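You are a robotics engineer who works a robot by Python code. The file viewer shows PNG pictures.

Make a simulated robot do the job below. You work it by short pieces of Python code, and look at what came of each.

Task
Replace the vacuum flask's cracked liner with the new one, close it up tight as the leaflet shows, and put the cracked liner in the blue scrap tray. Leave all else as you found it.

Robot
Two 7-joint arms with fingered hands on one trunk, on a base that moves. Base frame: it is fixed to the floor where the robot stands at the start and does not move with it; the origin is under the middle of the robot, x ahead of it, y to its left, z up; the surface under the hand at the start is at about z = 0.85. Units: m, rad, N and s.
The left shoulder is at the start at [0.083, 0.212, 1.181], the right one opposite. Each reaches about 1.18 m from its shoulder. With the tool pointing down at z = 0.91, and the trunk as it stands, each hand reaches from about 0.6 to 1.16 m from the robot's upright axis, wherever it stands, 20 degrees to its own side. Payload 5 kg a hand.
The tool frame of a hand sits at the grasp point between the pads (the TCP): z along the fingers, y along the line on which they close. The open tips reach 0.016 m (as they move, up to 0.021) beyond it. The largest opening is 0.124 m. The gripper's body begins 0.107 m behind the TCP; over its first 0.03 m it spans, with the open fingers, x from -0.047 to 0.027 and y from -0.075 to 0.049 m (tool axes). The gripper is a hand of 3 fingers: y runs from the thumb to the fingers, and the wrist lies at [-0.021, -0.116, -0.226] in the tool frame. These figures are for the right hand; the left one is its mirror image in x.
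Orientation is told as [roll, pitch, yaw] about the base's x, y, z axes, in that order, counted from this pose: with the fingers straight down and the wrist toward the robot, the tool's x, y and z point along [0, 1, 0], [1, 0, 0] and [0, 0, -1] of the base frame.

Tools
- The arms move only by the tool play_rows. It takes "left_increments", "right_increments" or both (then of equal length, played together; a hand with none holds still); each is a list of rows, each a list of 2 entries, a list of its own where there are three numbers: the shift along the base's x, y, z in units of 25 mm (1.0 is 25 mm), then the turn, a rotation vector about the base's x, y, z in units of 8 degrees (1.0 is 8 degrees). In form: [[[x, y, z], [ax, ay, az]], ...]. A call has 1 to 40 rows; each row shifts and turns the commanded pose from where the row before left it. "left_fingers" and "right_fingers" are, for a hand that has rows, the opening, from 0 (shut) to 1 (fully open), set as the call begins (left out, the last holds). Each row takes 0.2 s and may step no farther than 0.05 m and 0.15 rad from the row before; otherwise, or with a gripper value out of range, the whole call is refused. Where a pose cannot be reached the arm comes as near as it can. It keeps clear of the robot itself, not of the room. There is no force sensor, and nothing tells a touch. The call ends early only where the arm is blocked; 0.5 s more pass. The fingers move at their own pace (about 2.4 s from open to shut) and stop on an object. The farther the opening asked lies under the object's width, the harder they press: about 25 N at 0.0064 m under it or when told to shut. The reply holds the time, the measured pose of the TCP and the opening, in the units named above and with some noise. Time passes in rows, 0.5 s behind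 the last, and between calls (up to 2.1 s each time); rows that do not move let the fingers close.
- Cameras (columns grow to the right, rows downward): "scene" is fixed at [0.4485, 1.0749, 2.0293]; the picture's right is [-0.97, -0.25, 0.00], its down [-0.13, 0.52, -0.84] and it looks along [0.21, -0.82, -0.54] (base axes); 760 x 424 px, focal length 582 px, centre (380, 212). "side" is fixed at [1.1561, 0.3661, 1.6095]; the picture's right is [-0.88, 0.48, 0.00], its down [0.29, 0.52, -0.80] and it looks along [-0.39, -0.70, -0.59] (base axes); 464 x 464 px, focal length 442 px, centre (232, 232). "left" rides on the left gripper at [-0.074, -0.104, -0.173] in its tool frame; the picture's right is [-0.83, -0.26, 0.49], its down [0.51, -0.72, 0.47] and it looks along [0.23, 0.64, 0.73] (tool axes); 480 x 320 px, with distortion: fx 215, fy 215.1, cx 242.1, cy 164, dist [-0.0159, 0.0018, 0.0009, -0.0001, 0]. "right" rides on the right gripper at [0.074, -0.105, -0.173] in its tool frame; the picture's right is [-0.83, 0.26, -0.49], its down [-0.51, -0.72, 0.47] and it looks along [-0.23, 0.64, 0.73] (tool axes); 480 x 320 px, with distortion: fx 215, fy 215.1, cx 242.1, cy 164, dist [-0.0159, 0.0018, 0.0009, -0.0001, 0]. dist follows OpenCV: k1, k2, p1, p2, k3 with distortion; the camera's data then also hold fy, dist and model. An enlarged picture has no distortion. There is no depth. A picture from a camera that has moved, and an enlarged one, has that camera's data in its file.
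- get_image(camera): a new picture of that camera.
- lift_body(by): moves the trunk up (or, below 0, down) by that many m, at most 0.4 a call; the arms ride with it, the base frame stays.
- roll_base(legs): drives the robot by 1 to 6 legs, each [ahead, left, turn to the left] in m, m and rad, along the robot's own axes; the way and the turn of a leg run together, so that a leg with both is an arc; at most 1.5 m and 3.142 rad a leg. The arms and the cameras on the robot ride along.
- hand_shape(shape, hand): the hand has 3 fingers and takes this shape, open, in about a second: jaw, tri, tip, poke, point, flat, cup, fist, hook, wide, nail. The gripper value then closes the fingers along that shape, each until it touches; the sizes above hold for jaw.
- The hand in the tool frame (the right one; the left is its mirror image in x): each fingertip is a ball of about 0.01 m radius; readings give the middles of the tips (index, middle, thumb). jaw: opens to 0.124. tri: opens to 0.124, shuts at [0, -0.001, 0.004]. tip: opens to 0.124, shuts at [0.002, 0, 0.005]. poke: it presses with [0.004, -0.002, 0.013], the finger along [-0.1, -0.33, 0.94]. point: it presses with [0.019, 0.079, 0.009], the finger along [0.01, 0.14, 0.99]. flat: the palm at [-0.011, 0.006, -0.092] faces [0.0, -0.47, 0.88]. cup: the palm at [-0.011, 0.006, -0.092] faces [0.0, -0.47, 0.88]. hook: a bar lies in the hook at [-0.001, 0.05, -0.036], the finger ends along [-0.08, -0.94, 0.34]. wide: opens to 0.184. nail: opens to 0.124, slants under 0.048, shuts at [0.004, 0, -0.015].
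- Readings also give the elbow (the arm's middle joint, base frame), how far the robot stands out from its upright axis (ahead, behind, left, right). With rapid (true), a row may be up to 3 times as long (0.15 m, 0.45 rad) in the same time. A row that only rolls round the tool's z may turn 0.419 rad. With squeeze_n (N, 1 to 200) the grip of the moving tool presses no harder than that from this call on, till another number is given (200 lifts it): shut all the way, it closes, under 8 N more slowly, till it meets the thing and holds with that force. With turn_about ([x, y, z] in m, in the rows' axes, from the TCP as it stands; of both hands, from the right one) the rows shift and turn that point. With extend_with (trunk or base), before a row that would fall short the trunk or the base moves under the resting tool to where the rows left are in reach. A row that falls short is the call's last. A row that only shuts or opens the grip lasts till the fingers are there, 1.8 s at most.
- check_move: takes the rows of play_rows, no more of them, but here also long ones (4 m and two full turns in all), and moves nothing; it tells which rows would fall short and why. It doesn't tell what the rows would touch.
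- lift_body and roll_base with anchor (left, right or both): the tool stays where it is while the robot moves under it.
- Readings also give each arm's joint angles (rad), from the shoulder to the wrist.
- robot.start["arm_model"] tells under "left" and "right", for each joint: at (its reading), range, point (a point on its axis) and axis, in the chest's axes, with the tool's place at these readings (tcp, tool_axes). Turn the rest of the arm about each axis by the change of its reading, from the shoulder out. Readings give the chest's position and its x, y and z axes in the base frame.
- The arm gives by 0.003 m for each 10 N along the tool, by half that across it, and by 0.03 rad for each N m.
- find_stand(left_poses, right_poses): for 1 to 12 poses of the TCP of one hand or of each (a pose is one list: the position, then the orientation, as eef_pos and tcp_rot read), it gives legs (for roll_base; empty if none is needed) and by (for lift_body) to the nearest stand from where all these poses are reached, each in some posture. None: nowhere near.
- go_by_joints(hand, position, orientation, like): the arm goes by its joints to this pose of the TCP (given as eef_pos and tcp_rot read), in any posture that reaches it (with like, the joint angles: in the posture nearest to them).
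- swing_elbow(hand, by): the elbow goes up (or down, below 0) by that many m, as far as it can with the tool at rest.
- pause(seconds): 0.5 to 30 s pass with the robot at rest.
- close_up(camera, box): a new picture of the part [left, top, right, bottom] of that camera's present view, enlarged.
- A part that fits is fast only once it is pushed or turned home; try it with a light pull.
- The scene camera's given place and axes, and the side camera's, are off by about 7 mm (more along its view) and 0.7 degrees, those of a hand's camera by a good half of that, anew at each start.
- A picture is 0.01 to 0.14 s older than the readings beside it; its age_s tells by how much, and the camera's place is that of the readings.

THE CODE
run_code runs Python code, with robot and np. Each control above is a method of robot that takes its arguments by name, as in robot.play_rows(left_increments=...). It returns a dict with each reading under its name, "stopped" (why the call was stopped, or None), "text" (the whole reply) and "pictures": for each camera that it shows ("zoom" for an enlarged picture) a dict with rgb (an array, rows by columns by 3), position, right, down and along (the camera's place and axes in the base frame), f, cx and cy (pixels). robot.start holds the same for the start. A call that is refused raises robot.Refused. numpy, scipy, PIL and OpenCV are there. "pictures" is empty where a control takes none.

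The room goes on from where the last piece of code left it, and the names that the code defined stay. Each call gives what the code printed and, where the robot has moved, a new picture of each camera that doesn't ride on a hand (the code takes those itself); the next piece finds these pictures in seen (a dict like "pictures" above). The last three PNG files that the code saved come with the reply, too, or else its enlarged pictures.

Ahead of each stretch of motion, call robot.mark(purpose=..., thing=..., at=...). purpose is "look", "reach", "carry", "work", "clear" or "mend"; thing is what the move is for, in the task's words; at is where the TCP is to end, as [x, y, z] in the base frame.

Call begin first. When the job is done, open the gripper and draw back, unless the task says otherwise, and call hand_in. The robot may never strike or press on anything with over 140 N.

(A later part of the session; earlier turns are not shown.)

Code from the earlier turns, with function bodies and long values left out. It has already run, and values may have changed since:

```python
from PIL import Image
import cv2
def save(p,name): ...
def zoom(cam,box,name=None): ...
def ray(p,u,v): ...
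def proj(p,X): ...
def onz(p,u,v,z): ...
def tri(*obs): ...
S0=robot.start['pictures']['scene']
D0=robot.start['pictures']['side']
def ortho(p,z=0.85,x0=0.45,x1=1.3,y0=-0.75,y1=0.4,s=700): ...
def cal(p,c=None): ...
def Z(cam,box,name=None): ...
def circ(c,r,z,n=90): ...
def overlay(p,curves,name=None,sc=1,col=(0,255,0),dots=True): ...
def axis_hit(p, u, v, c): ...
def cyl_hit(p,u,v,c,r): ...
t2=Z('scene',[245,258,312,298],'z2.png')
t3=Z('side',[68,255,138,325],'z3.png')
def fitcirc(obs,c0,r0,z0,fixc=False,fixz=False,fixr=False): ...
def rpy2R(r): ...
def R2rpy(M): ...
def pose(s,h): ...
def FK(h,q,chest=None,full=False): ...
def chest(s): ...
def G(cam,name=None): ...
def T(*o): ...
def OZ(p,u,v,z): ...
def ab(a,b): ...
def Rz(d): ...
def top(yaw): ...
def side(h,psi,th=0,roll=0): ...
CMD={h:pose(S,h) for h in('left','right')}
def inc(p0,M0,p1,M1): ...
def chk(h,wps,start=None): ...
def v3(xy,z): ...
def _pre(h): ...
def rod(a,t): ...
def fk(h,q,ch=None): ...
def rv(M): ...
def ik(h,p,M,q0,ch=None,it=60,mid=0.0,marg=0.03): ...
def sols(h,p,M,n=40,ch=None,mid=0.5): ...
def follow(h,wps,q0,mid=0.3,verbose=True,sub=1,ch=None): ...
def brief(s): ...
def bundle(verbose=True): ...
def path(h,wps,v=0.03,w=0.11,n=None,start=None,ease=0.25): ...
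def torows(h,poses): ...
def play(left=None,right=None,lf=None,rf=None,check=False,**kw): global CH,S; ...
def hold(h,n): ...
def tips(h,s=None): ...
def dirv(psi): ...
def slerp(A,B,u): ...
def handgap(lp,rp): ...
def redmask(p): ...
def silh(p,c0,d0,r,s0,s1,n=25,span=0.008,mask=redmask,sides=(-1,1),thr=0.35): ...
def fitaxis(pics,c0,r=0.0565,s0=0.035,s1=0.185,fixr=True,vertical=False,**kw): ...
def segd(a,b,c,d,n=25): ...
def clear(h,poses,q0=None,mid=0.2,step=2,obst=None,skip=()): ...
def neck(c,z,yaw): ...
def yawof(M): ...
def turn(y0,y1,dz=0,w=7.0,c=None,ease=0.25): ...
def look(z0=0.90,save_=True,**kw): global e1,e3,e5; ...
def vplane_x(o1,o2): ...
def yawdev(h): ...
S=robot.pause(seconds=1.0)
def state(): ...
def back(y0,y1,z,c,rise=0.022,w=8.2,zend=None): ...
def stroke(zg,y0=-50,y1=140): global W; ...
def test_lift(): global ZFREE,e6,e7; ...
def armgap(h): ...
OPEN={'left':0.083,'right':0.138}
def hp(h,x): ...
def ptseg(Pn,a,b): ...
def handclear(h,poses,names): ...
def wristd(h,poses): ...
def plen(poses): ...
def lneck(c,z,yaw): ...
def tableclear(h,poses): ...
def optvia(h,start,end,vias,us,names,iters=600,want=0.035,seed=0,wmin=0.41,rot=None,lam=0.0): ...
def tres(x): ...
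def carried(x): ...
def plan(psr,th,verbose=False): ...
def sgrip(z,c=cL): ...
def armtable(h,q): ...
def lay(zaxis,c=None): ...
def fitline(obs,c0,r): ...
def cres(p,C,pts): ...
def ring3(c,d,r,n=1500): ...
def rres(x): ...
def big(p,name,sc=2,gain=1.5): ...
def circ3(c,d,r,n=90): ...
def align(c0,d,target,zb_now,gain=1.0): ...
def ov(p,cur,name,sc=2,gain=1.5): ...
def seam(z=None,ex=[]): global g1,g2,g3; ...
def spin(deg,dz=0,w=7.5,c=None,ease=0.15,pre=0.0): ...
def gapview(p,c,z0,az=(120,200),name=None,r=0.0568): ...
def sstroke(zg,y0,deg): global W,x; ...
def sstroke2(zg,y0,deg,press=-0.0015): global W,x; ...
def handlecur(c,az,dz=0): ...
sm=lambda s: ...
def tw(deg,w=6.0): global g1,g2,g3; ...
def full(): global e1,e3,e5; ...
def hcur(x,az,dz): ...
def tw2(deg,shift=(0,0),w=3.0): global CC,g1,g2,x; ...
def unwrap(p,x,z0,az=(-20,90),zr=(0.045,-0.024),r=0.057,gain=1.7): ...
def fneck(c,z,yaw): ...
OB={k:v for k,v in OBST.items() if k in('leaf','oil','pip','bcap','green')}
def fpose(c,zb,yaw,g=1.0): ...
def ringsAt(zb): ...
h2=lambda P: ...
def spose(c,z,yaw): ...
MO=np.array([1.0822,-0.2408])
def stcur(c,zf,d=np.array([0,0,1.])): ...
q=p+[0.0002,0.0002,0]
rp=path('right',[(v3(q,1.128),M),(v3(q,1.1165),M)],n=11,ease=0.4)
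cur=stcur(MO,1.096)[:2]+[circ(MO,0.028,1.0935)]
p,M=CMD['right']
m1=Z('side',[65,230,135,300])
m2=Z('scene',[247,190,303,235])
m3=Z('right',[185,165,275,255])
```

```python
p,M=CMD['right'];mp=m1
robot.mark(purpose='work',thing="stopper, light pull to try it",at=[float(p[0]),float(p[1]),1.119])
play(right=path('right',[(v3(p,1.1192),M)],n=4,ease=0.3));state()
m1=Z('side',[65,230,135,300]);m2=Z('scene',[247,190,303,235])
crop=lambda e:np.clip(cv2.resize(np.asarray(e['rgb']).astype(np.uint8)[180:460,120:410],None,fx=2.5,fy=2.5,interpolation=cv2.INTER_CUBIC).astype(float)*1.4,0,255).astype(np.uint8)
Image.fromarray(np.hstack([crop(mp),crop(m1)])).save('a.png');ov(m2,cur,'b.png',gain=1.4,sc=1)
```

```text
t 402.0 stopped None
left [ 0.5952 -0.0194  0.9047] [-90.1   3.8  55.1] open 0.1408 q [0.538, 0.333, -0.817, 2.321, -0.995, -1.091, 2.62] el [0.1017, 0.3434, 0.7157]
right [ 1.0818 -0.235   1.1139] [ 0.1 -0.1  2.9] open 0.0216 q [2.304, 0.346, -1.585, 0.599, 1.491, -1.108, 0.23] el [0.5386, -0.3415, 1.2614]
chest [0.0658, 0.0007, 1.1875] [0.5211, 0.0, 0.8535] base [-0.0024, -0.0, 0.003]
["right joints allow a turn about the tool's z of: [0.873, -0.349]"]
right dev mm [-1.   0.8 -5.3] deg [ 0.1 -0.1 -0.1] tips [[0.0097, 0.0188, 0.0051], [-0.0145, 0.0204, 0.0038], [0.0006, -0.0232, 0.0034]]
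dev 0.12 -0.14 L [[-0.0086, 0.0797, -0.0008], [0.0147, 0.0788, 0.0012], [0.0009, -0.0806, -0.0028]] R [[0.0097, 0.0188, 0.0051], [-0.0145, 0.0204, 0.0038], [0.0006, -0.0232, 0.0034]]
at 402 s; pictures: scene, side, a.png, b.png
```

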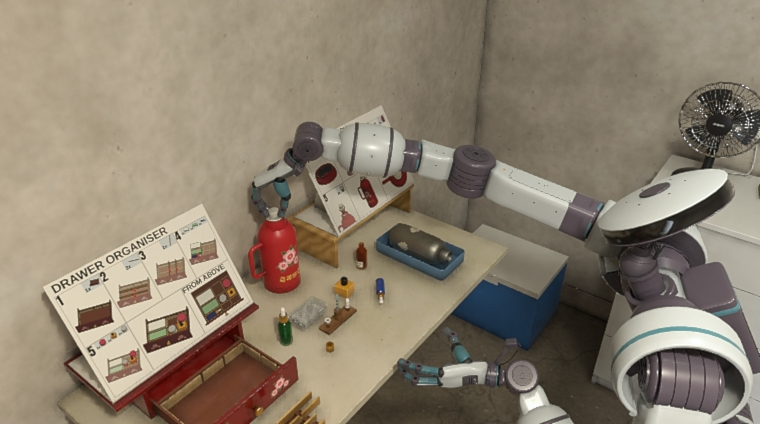

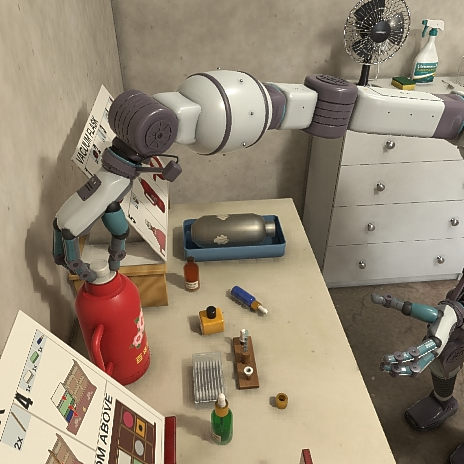

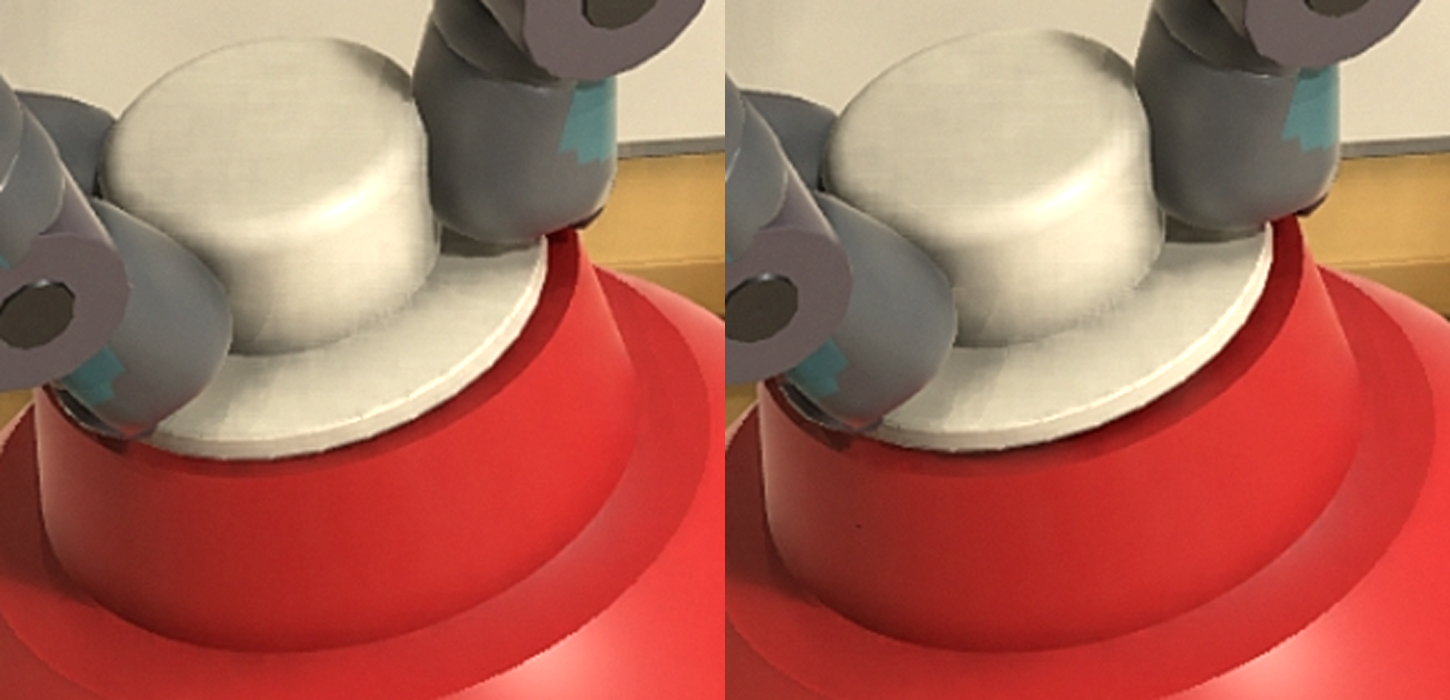

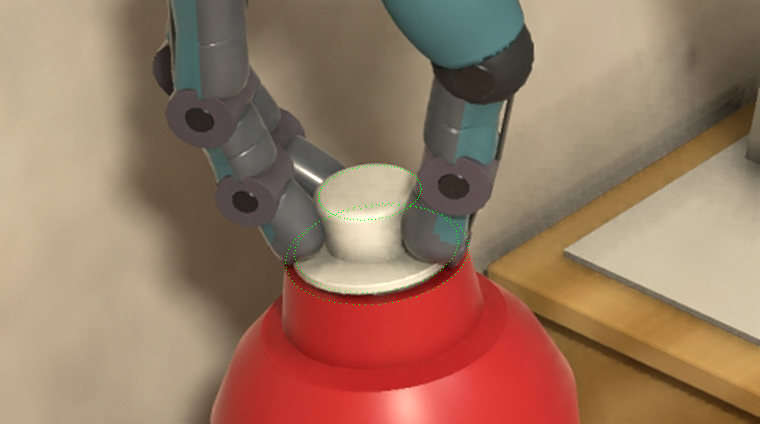

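```python
p,M=CMD['right']
robot.mark(purpose='work',thing="stopper, press it home",at=[float(p[0]),float(p[1]),1.111])
play(right=path('right',[(v3(p+[0.0004,-0.0003,0],1.1065),M)],n=5,ease=0.3));state()
m1=Z('side',[65,230,135,300]);m2=Z('scene',[247,190,303,235])
Image.fromarray(np.hstack([crop(mp),crop(m1)])).save('a.png');ov(m2,cur,'b.png',gain=1.4,sc=1)
```

```text
t 403.3 stopped None
left [ 0.594  -0.0188  0.9053] [-90.2   3.8  55.1] open 0.1408 q [0.538, 0.333, -0.817, 2.32, -0.997, -1.091, 2.621] el [0.1029, 0.3421, 0.7205]
right [ 1.0826 -0.2364  1.1127] [-0.1 -1.1  2.9] open 0.0219 q [2.297, 0.356, -1.583, 0.623, 1.477, -1.089, 0.244] el [0.5354, -0.3443, 1.26]
chest [0.0633, 0.0013, 1.1889] [0.5194, 0.0003, 0.8545] base [-0.0024, -0.0, 0.003]
["right joints allow a turn about the tool's z of: [0.873, -0.349]"]
right dev mm [-0.6 -0.3  6.2] deg [-0.  -1.1 -0.1] tips [[0.0081, 0.019, 0.0045], [-0.016, 0.0202, 0.0044], [0.0001, -0.0227, 0.0043]]
dev 0.13 -0.08 L [[-0.0086, 0.0797, -0.0008], [0.0147, 0.0788, 0.0012], [0.0009, -0.0806, -0.0028]] R [[0.0081, 0.019, 0.0045], [-0.016, 0.0202, 0.0044], [0.0001, -0.0227, 0.0043]]
at 403 s; pictures: scene, side, a.png, b.png
```

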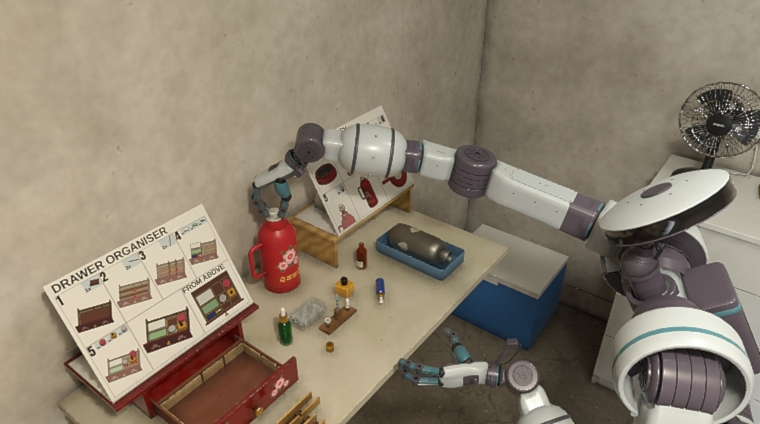

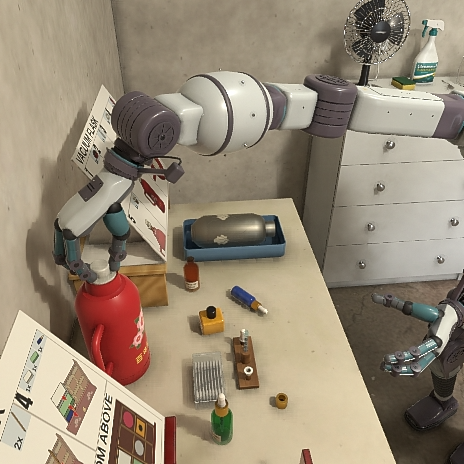

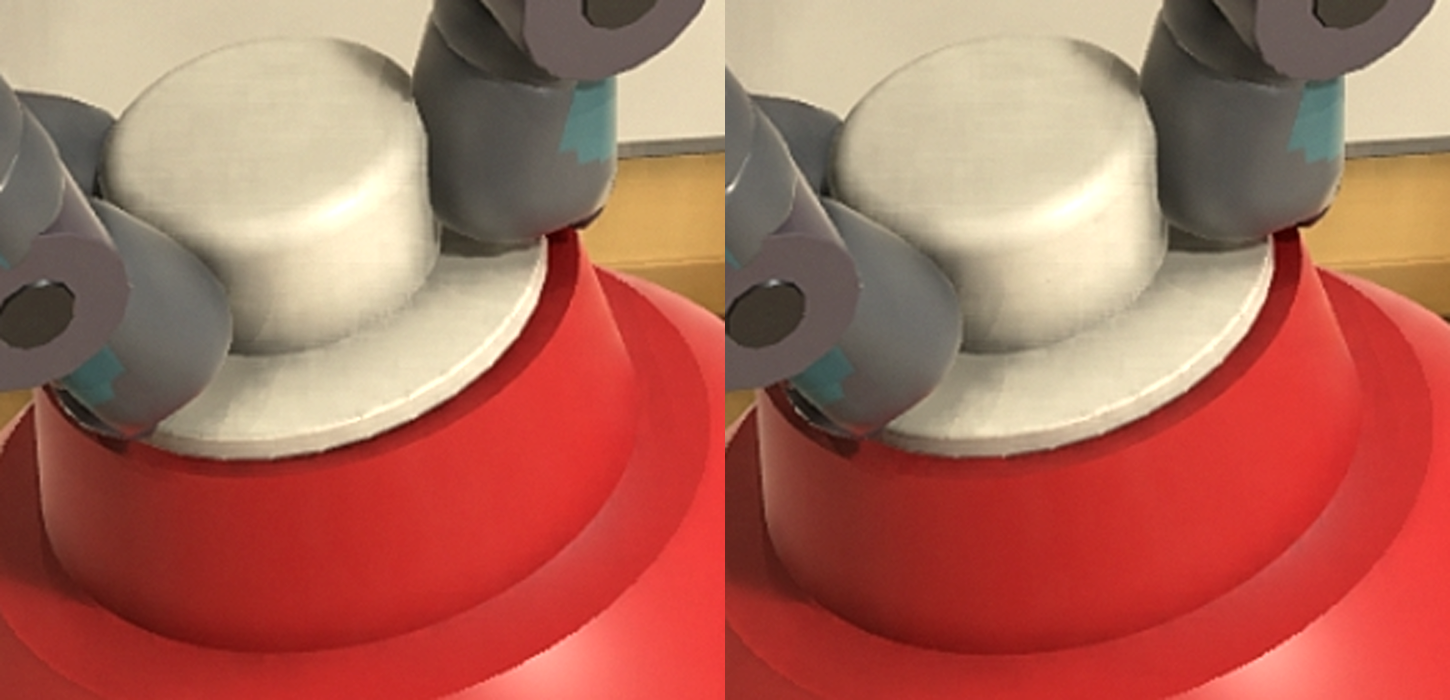

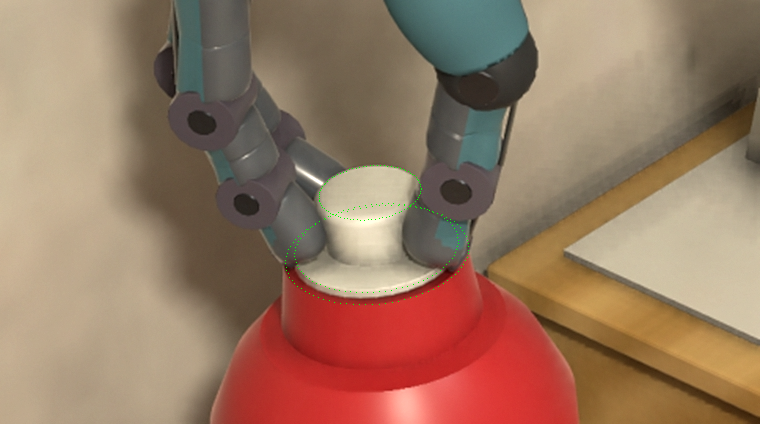

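```python
p,M=CMD['right']
END=np.array([0.80,-0.26,1.17])
robot.mark(purpose='clear',thing="stopper and vacuum flask",at=[float(v) for v in END])
play(right=path('right',[(v3(p,1.1152),M)],n=2))
play(right=hold('right',1),rf=0.068/0.184);state()
print(np.round(np.linalg.norm(tips('right')[:,:2]-MO,axis=1),4))
assert S['right_opening']>0.055
p,M=CMD['right']
rp=path('right',[(p+[-0.002,0,0.036],M),((1.04,-0.24,1.170),top(4)),(END,top(10))],v=0.035,ease=0.3)
OPEN['right']=0.068
for q,Mq in rp[:7]: print(np.round(q,3))
clear('right',rp,obst=OB,step=1)
t=play(right=rp,check=True)
if 'every row is in reach' in t:
    play(right=rp)
    u1=Z('side',[62,245,132,315]);u2=Z('scene',[247,200,297,240])
    big(u1,'a.png',sc=2,gain=1.4);big(u2,'b.png',sc=1,gain=1.4);Z('scene',[245,245,315,300],'c.png')
```

```text
t 404.2 stopped None
left [ 0.5928 -0.0181  0.9051] [-90.1   3.8  55.2] open 0.1408 q [0.538, 0.333, -0.817, 2.321, -0.995, -1.093, 2.62] el [0.1049, 0.3465, 0.7172]
right [ 1.0838 -0.2365  1.1139] [ 0.1 -0.4  2.9] open 0.0218 q [2.299, 0.346, -1.576, 0.599, 1.482, -1.103, 0.23] el [0.5401, -0.3404, 1.2594]
chest [0.0647, -0.0002, 1.1878] [0.5207, 0.0002, 0.8538] base [-0.0024, -0.0, 0.003]
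["right joints allow a turn about the tool's z of: [0.873, -0.349]"]
right dev mm [ 0.6 -0.4 -1.3] deg [ 0.1 -0.4 -0.1] tips [[0.0081, 0.019, 0.0045], [-0.016, 0.0202, 0.0044], [0.0001, -0.0227, 0.0043]]
t 405.9 stopped None
left [ 0.5933 -0.0183  0.9048] [-90.1   3.8  55.2] open 0.1408 q [0.538, 0.333, -0.817, 2.321, -0.995, -1.091, 2.62] el [0.1042, 0.3436, 0.7183]
right [ 1.0837 -0.2364  1.1102] [ 0.2 -0.2  2.8] open 0.0661 q [2.297, 0.344, -1.576, 0.597, 1.484, -1.107, 0.229] el [0.5368, -0.3399, 1.2589]
chest [0.0658, 0.0004, 1.1879] [0.5212, 0.0, 0.8535] base [-0.0024, -0.0, 0.003]
["right joints allow a turn about the tool's z of: [0.873, -0.349]"]
right dev mm [ 0.5 -0.3 -5. ] deg [ 0.2 -0.2 -0.2] tips [[0.0091, 0.0429, 0.0057], [-0.0163, 0.0444, 0.0056], [-0.0003, -0.0455, 0.0041]]
dev 0.18 -0.25 L [[-0.0086, 0.0797, -0.0008], [0.0147, 0.0788, 0.0012], [0.0009, -0.0806, -0.0028]] R [[0.0091, 0.0429, 0.0057], [-0.0163, 0.0444, 0.0056], [-0.0003, -0.0455, 0.0041]]
[0.0466 0.0477 0.044 ]
[ 1.083 -0.236  1.12 ]
[ 1.083 -0.236  1.134]
[ 1.081 -0.236  1.151]
[ 1.061 -0.238  1.166]
[ 1.027 -0.241  1.17 ]
[ 0.996 -0.244  1.17 ]
[ 0.964 -0.247  1.17 ]
   {} maxerr 0.000 end q [ 2.21  0.94 -1.22  1.73  1.32 -1.45  0.6 ] el [ 0.39 -0.58  1.22]
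14 rows: every row is in reach
right fingertips at the last pose, as now bent (base frame): [[0.841, -0.244, 1.16], [0.846, -0.269, 1.16], [0.755, -0.268, 1.161]]
t 409.2 stopped None
left [ 0.5933 -0.0183  0.9047] [-90.1   3.8  55.2] open 0.1408 q [0.536, 0.335, -0.817, 2.318, -0.998, -1.089, 2.625] el [0.1012, 0.3446, 0.7155]
right [ 0.8008 -0.2604  1.165 ] [ 0.2 -0.3  9.4] open 0.0662 q [2.47, 0.967, -1.593, 1.744, 1.431, -1.271, 0.654] el [0.3681, -0.5864, 1.285]
chest [0.0657, -0.0009, 1.1895] [0.5198, 0.0, 0.8543] base [-0.0024, -0.0, 0.003]
["right joints allow a turn about the tool's z of: [2.793, -2.618]"]
right dev mm [ 0.8 -0.4 -5. ] deg [ 0.2 -0.3 -0.6] tips [[0.0091, 0.0429, 0.0057], [-0.0163, 0.0444, 0.0056], [-0.0003, -0.0455, 0.0041]]
at 409 s; pictures: scene, side, a.png, b.png, c.png
```

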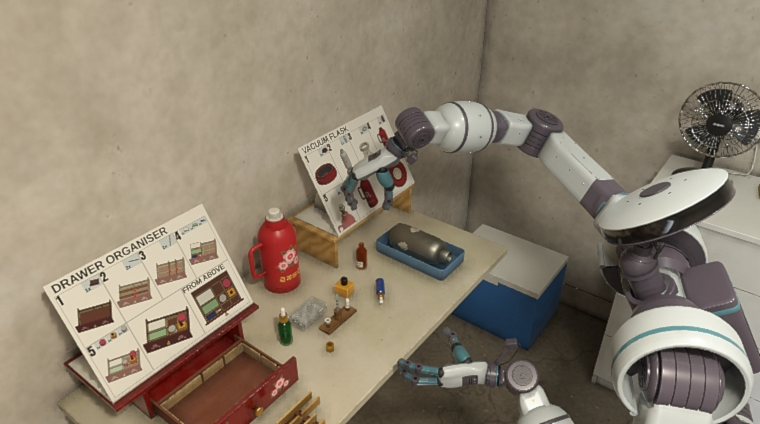

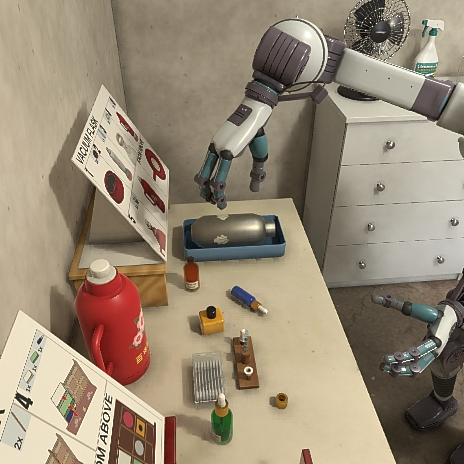

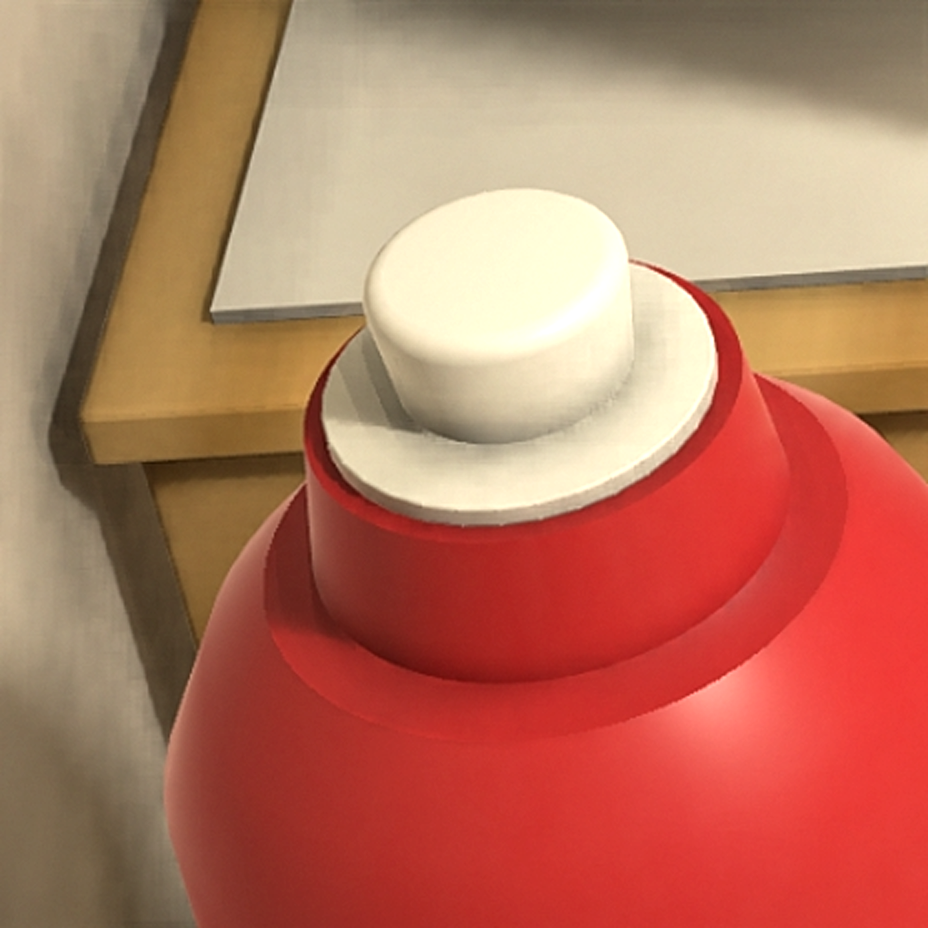

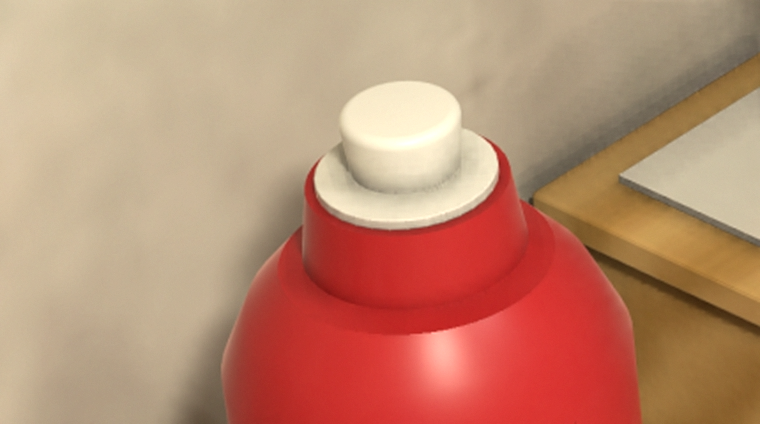

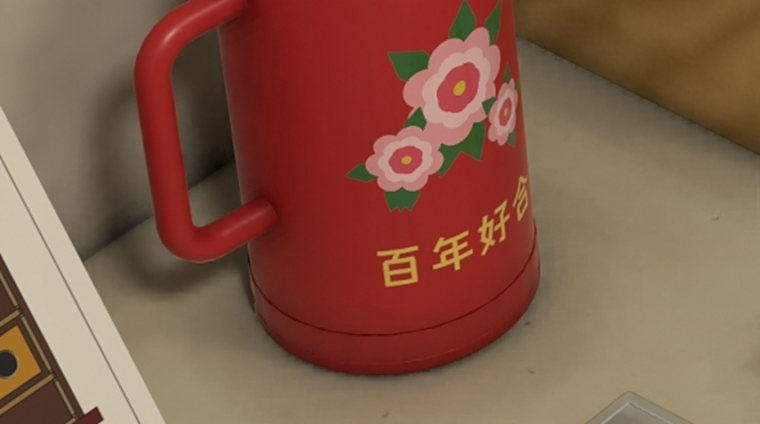

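```python
def samebox(p):
    base={'scene':S0,'side':D0}[p['cam']];k=p['f']/base['f'];H,Wd=np.asarray(p['rgb']).shape[:2]
    l=base['cx']-p['cx']/k;t=base['cy']-p['cy']/k
    return Z(p['cam'],[int(round(l)),int(round(t)),int(round(l+Wd/k)),int(round(t+H/k))])
def pair(p,gain=1.3,ax=1):
    q=samebox(p);return np.clip(np.concatenate([np.asarray(p['rgb']),np.asarray(q['rgb'])],ax).astype(float)*gain,0,255).astype(np.uint8),q
i_a,q3_=pair(t3);i_b,q2_=pair(t2)
Image.fromarray(np.vstack([cv2.resize(i_a,(1520,760)),i_b])).save('a.png')
sN=G('scene');dN=G('side')
Image.fromarray(np.vstack([np.asarray(S0['rgb']),np.asarray(sN['rgb'])]).astype(np.uint8)).resize((1140,1272)).save('b.png')
Image.fromarray(np.hstack([np.asarray(D0['rgb']),np.asarray(dN['rgb'])]).astype(np.uint8)).resize((1624,812)).save('c.png')
```

```text
at 409 s; pictures: a.png, b.png, c.png
```

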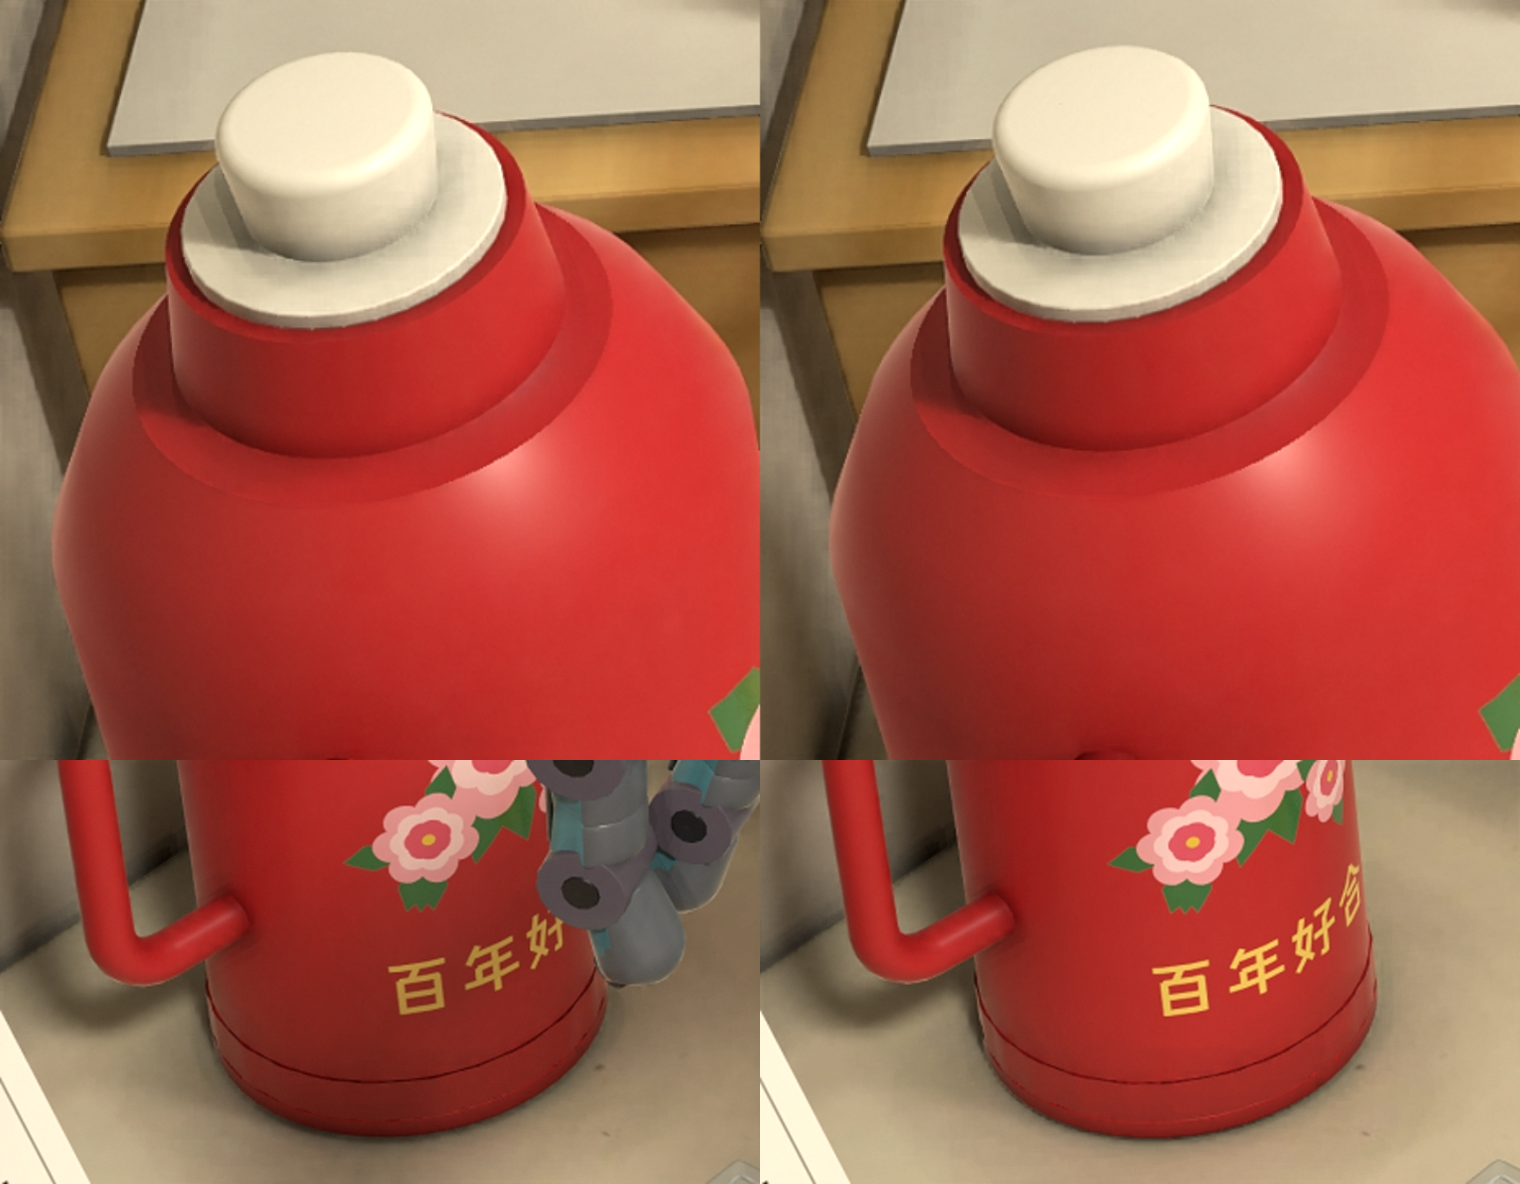

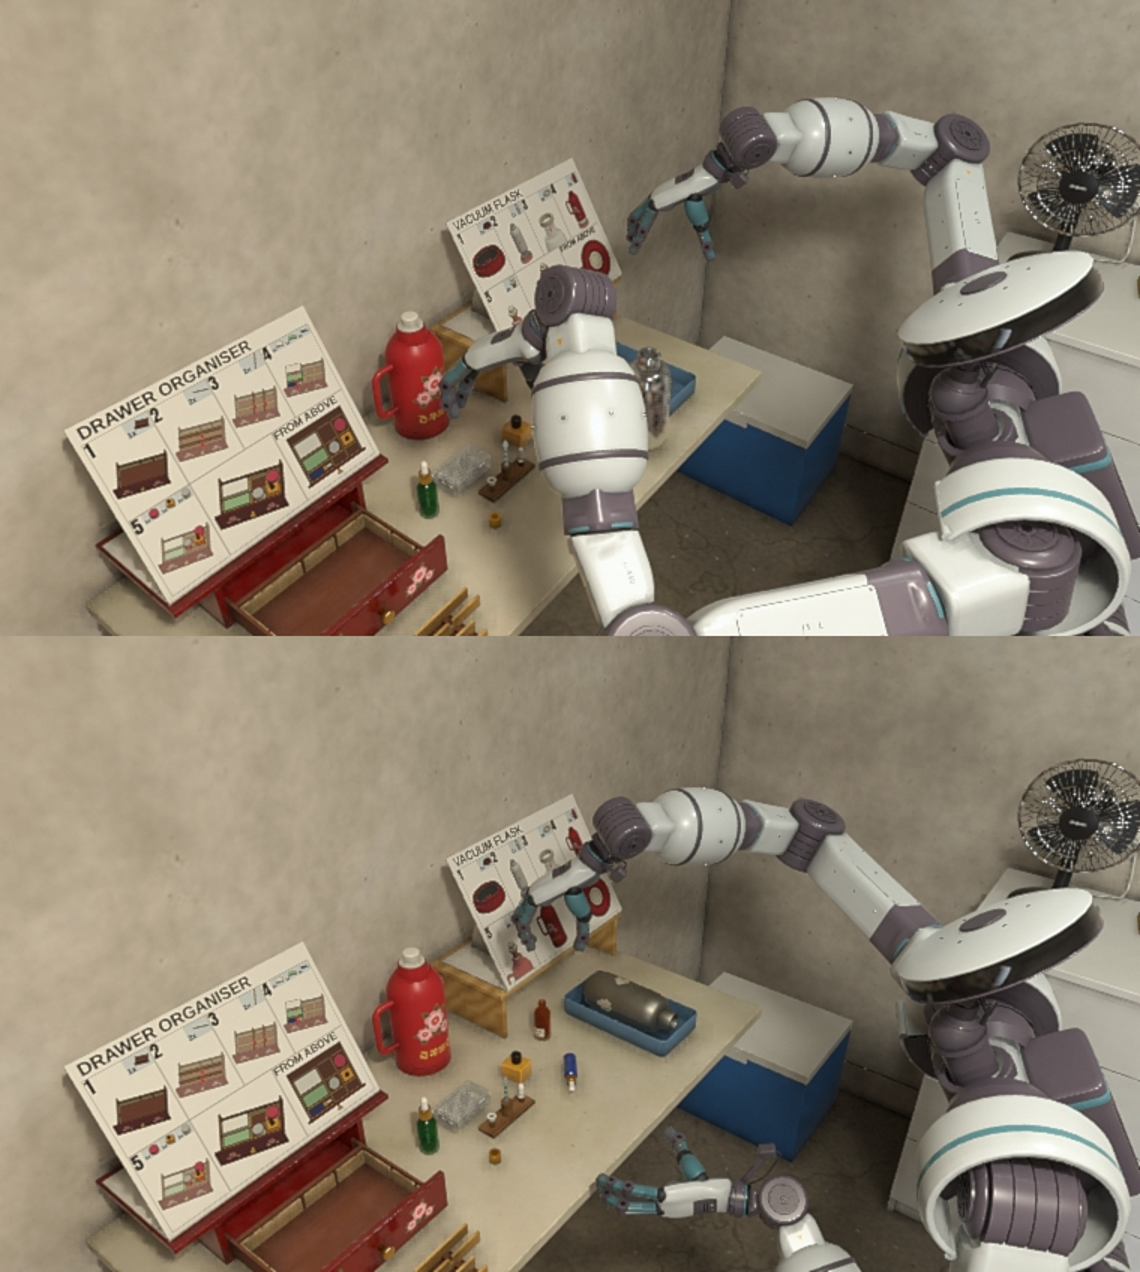

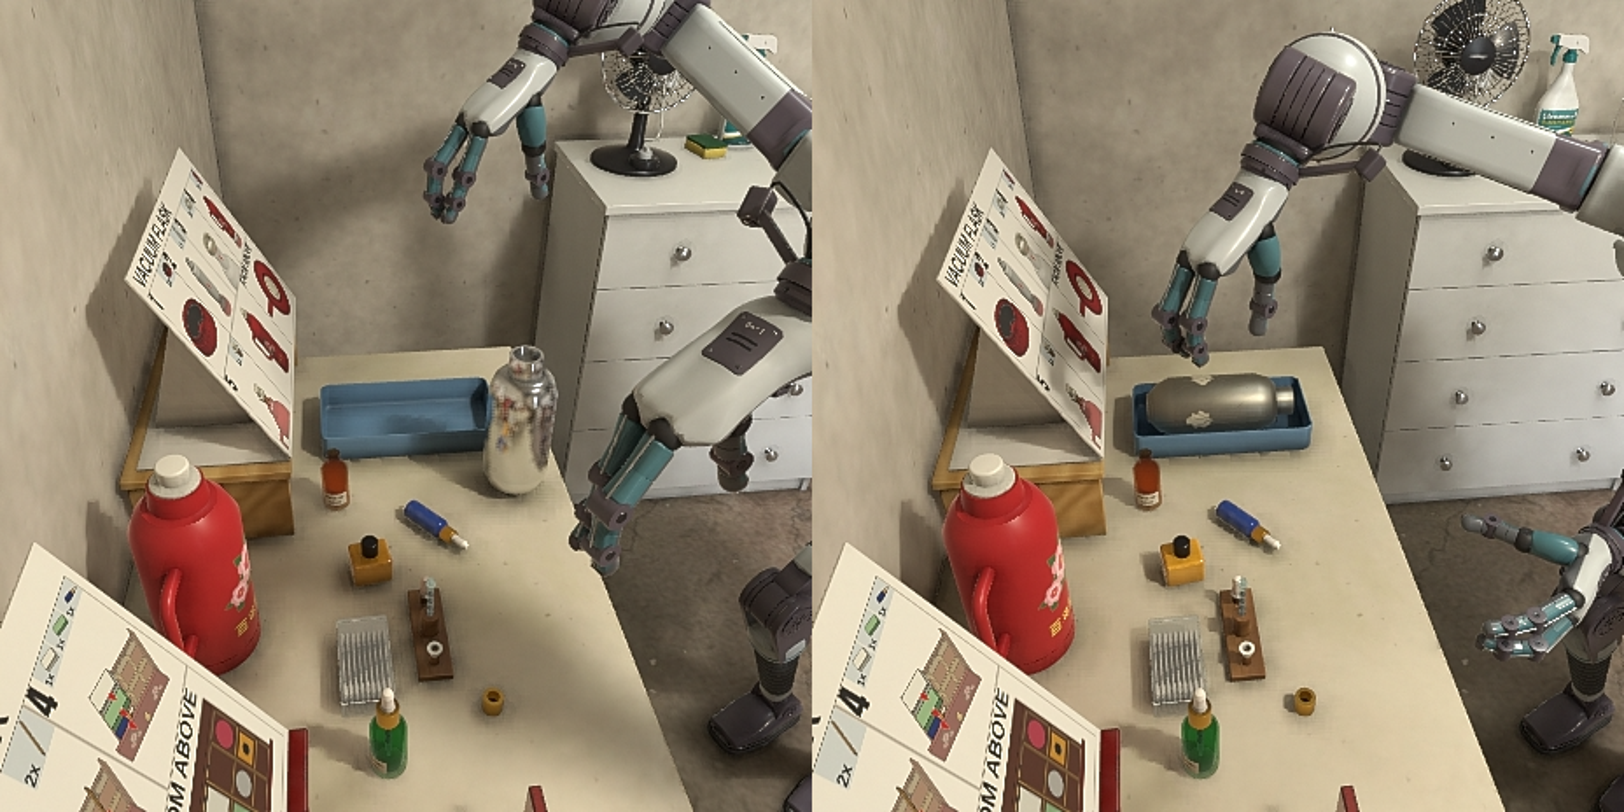

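Request:
hand_in()

```text
Handed in.
```

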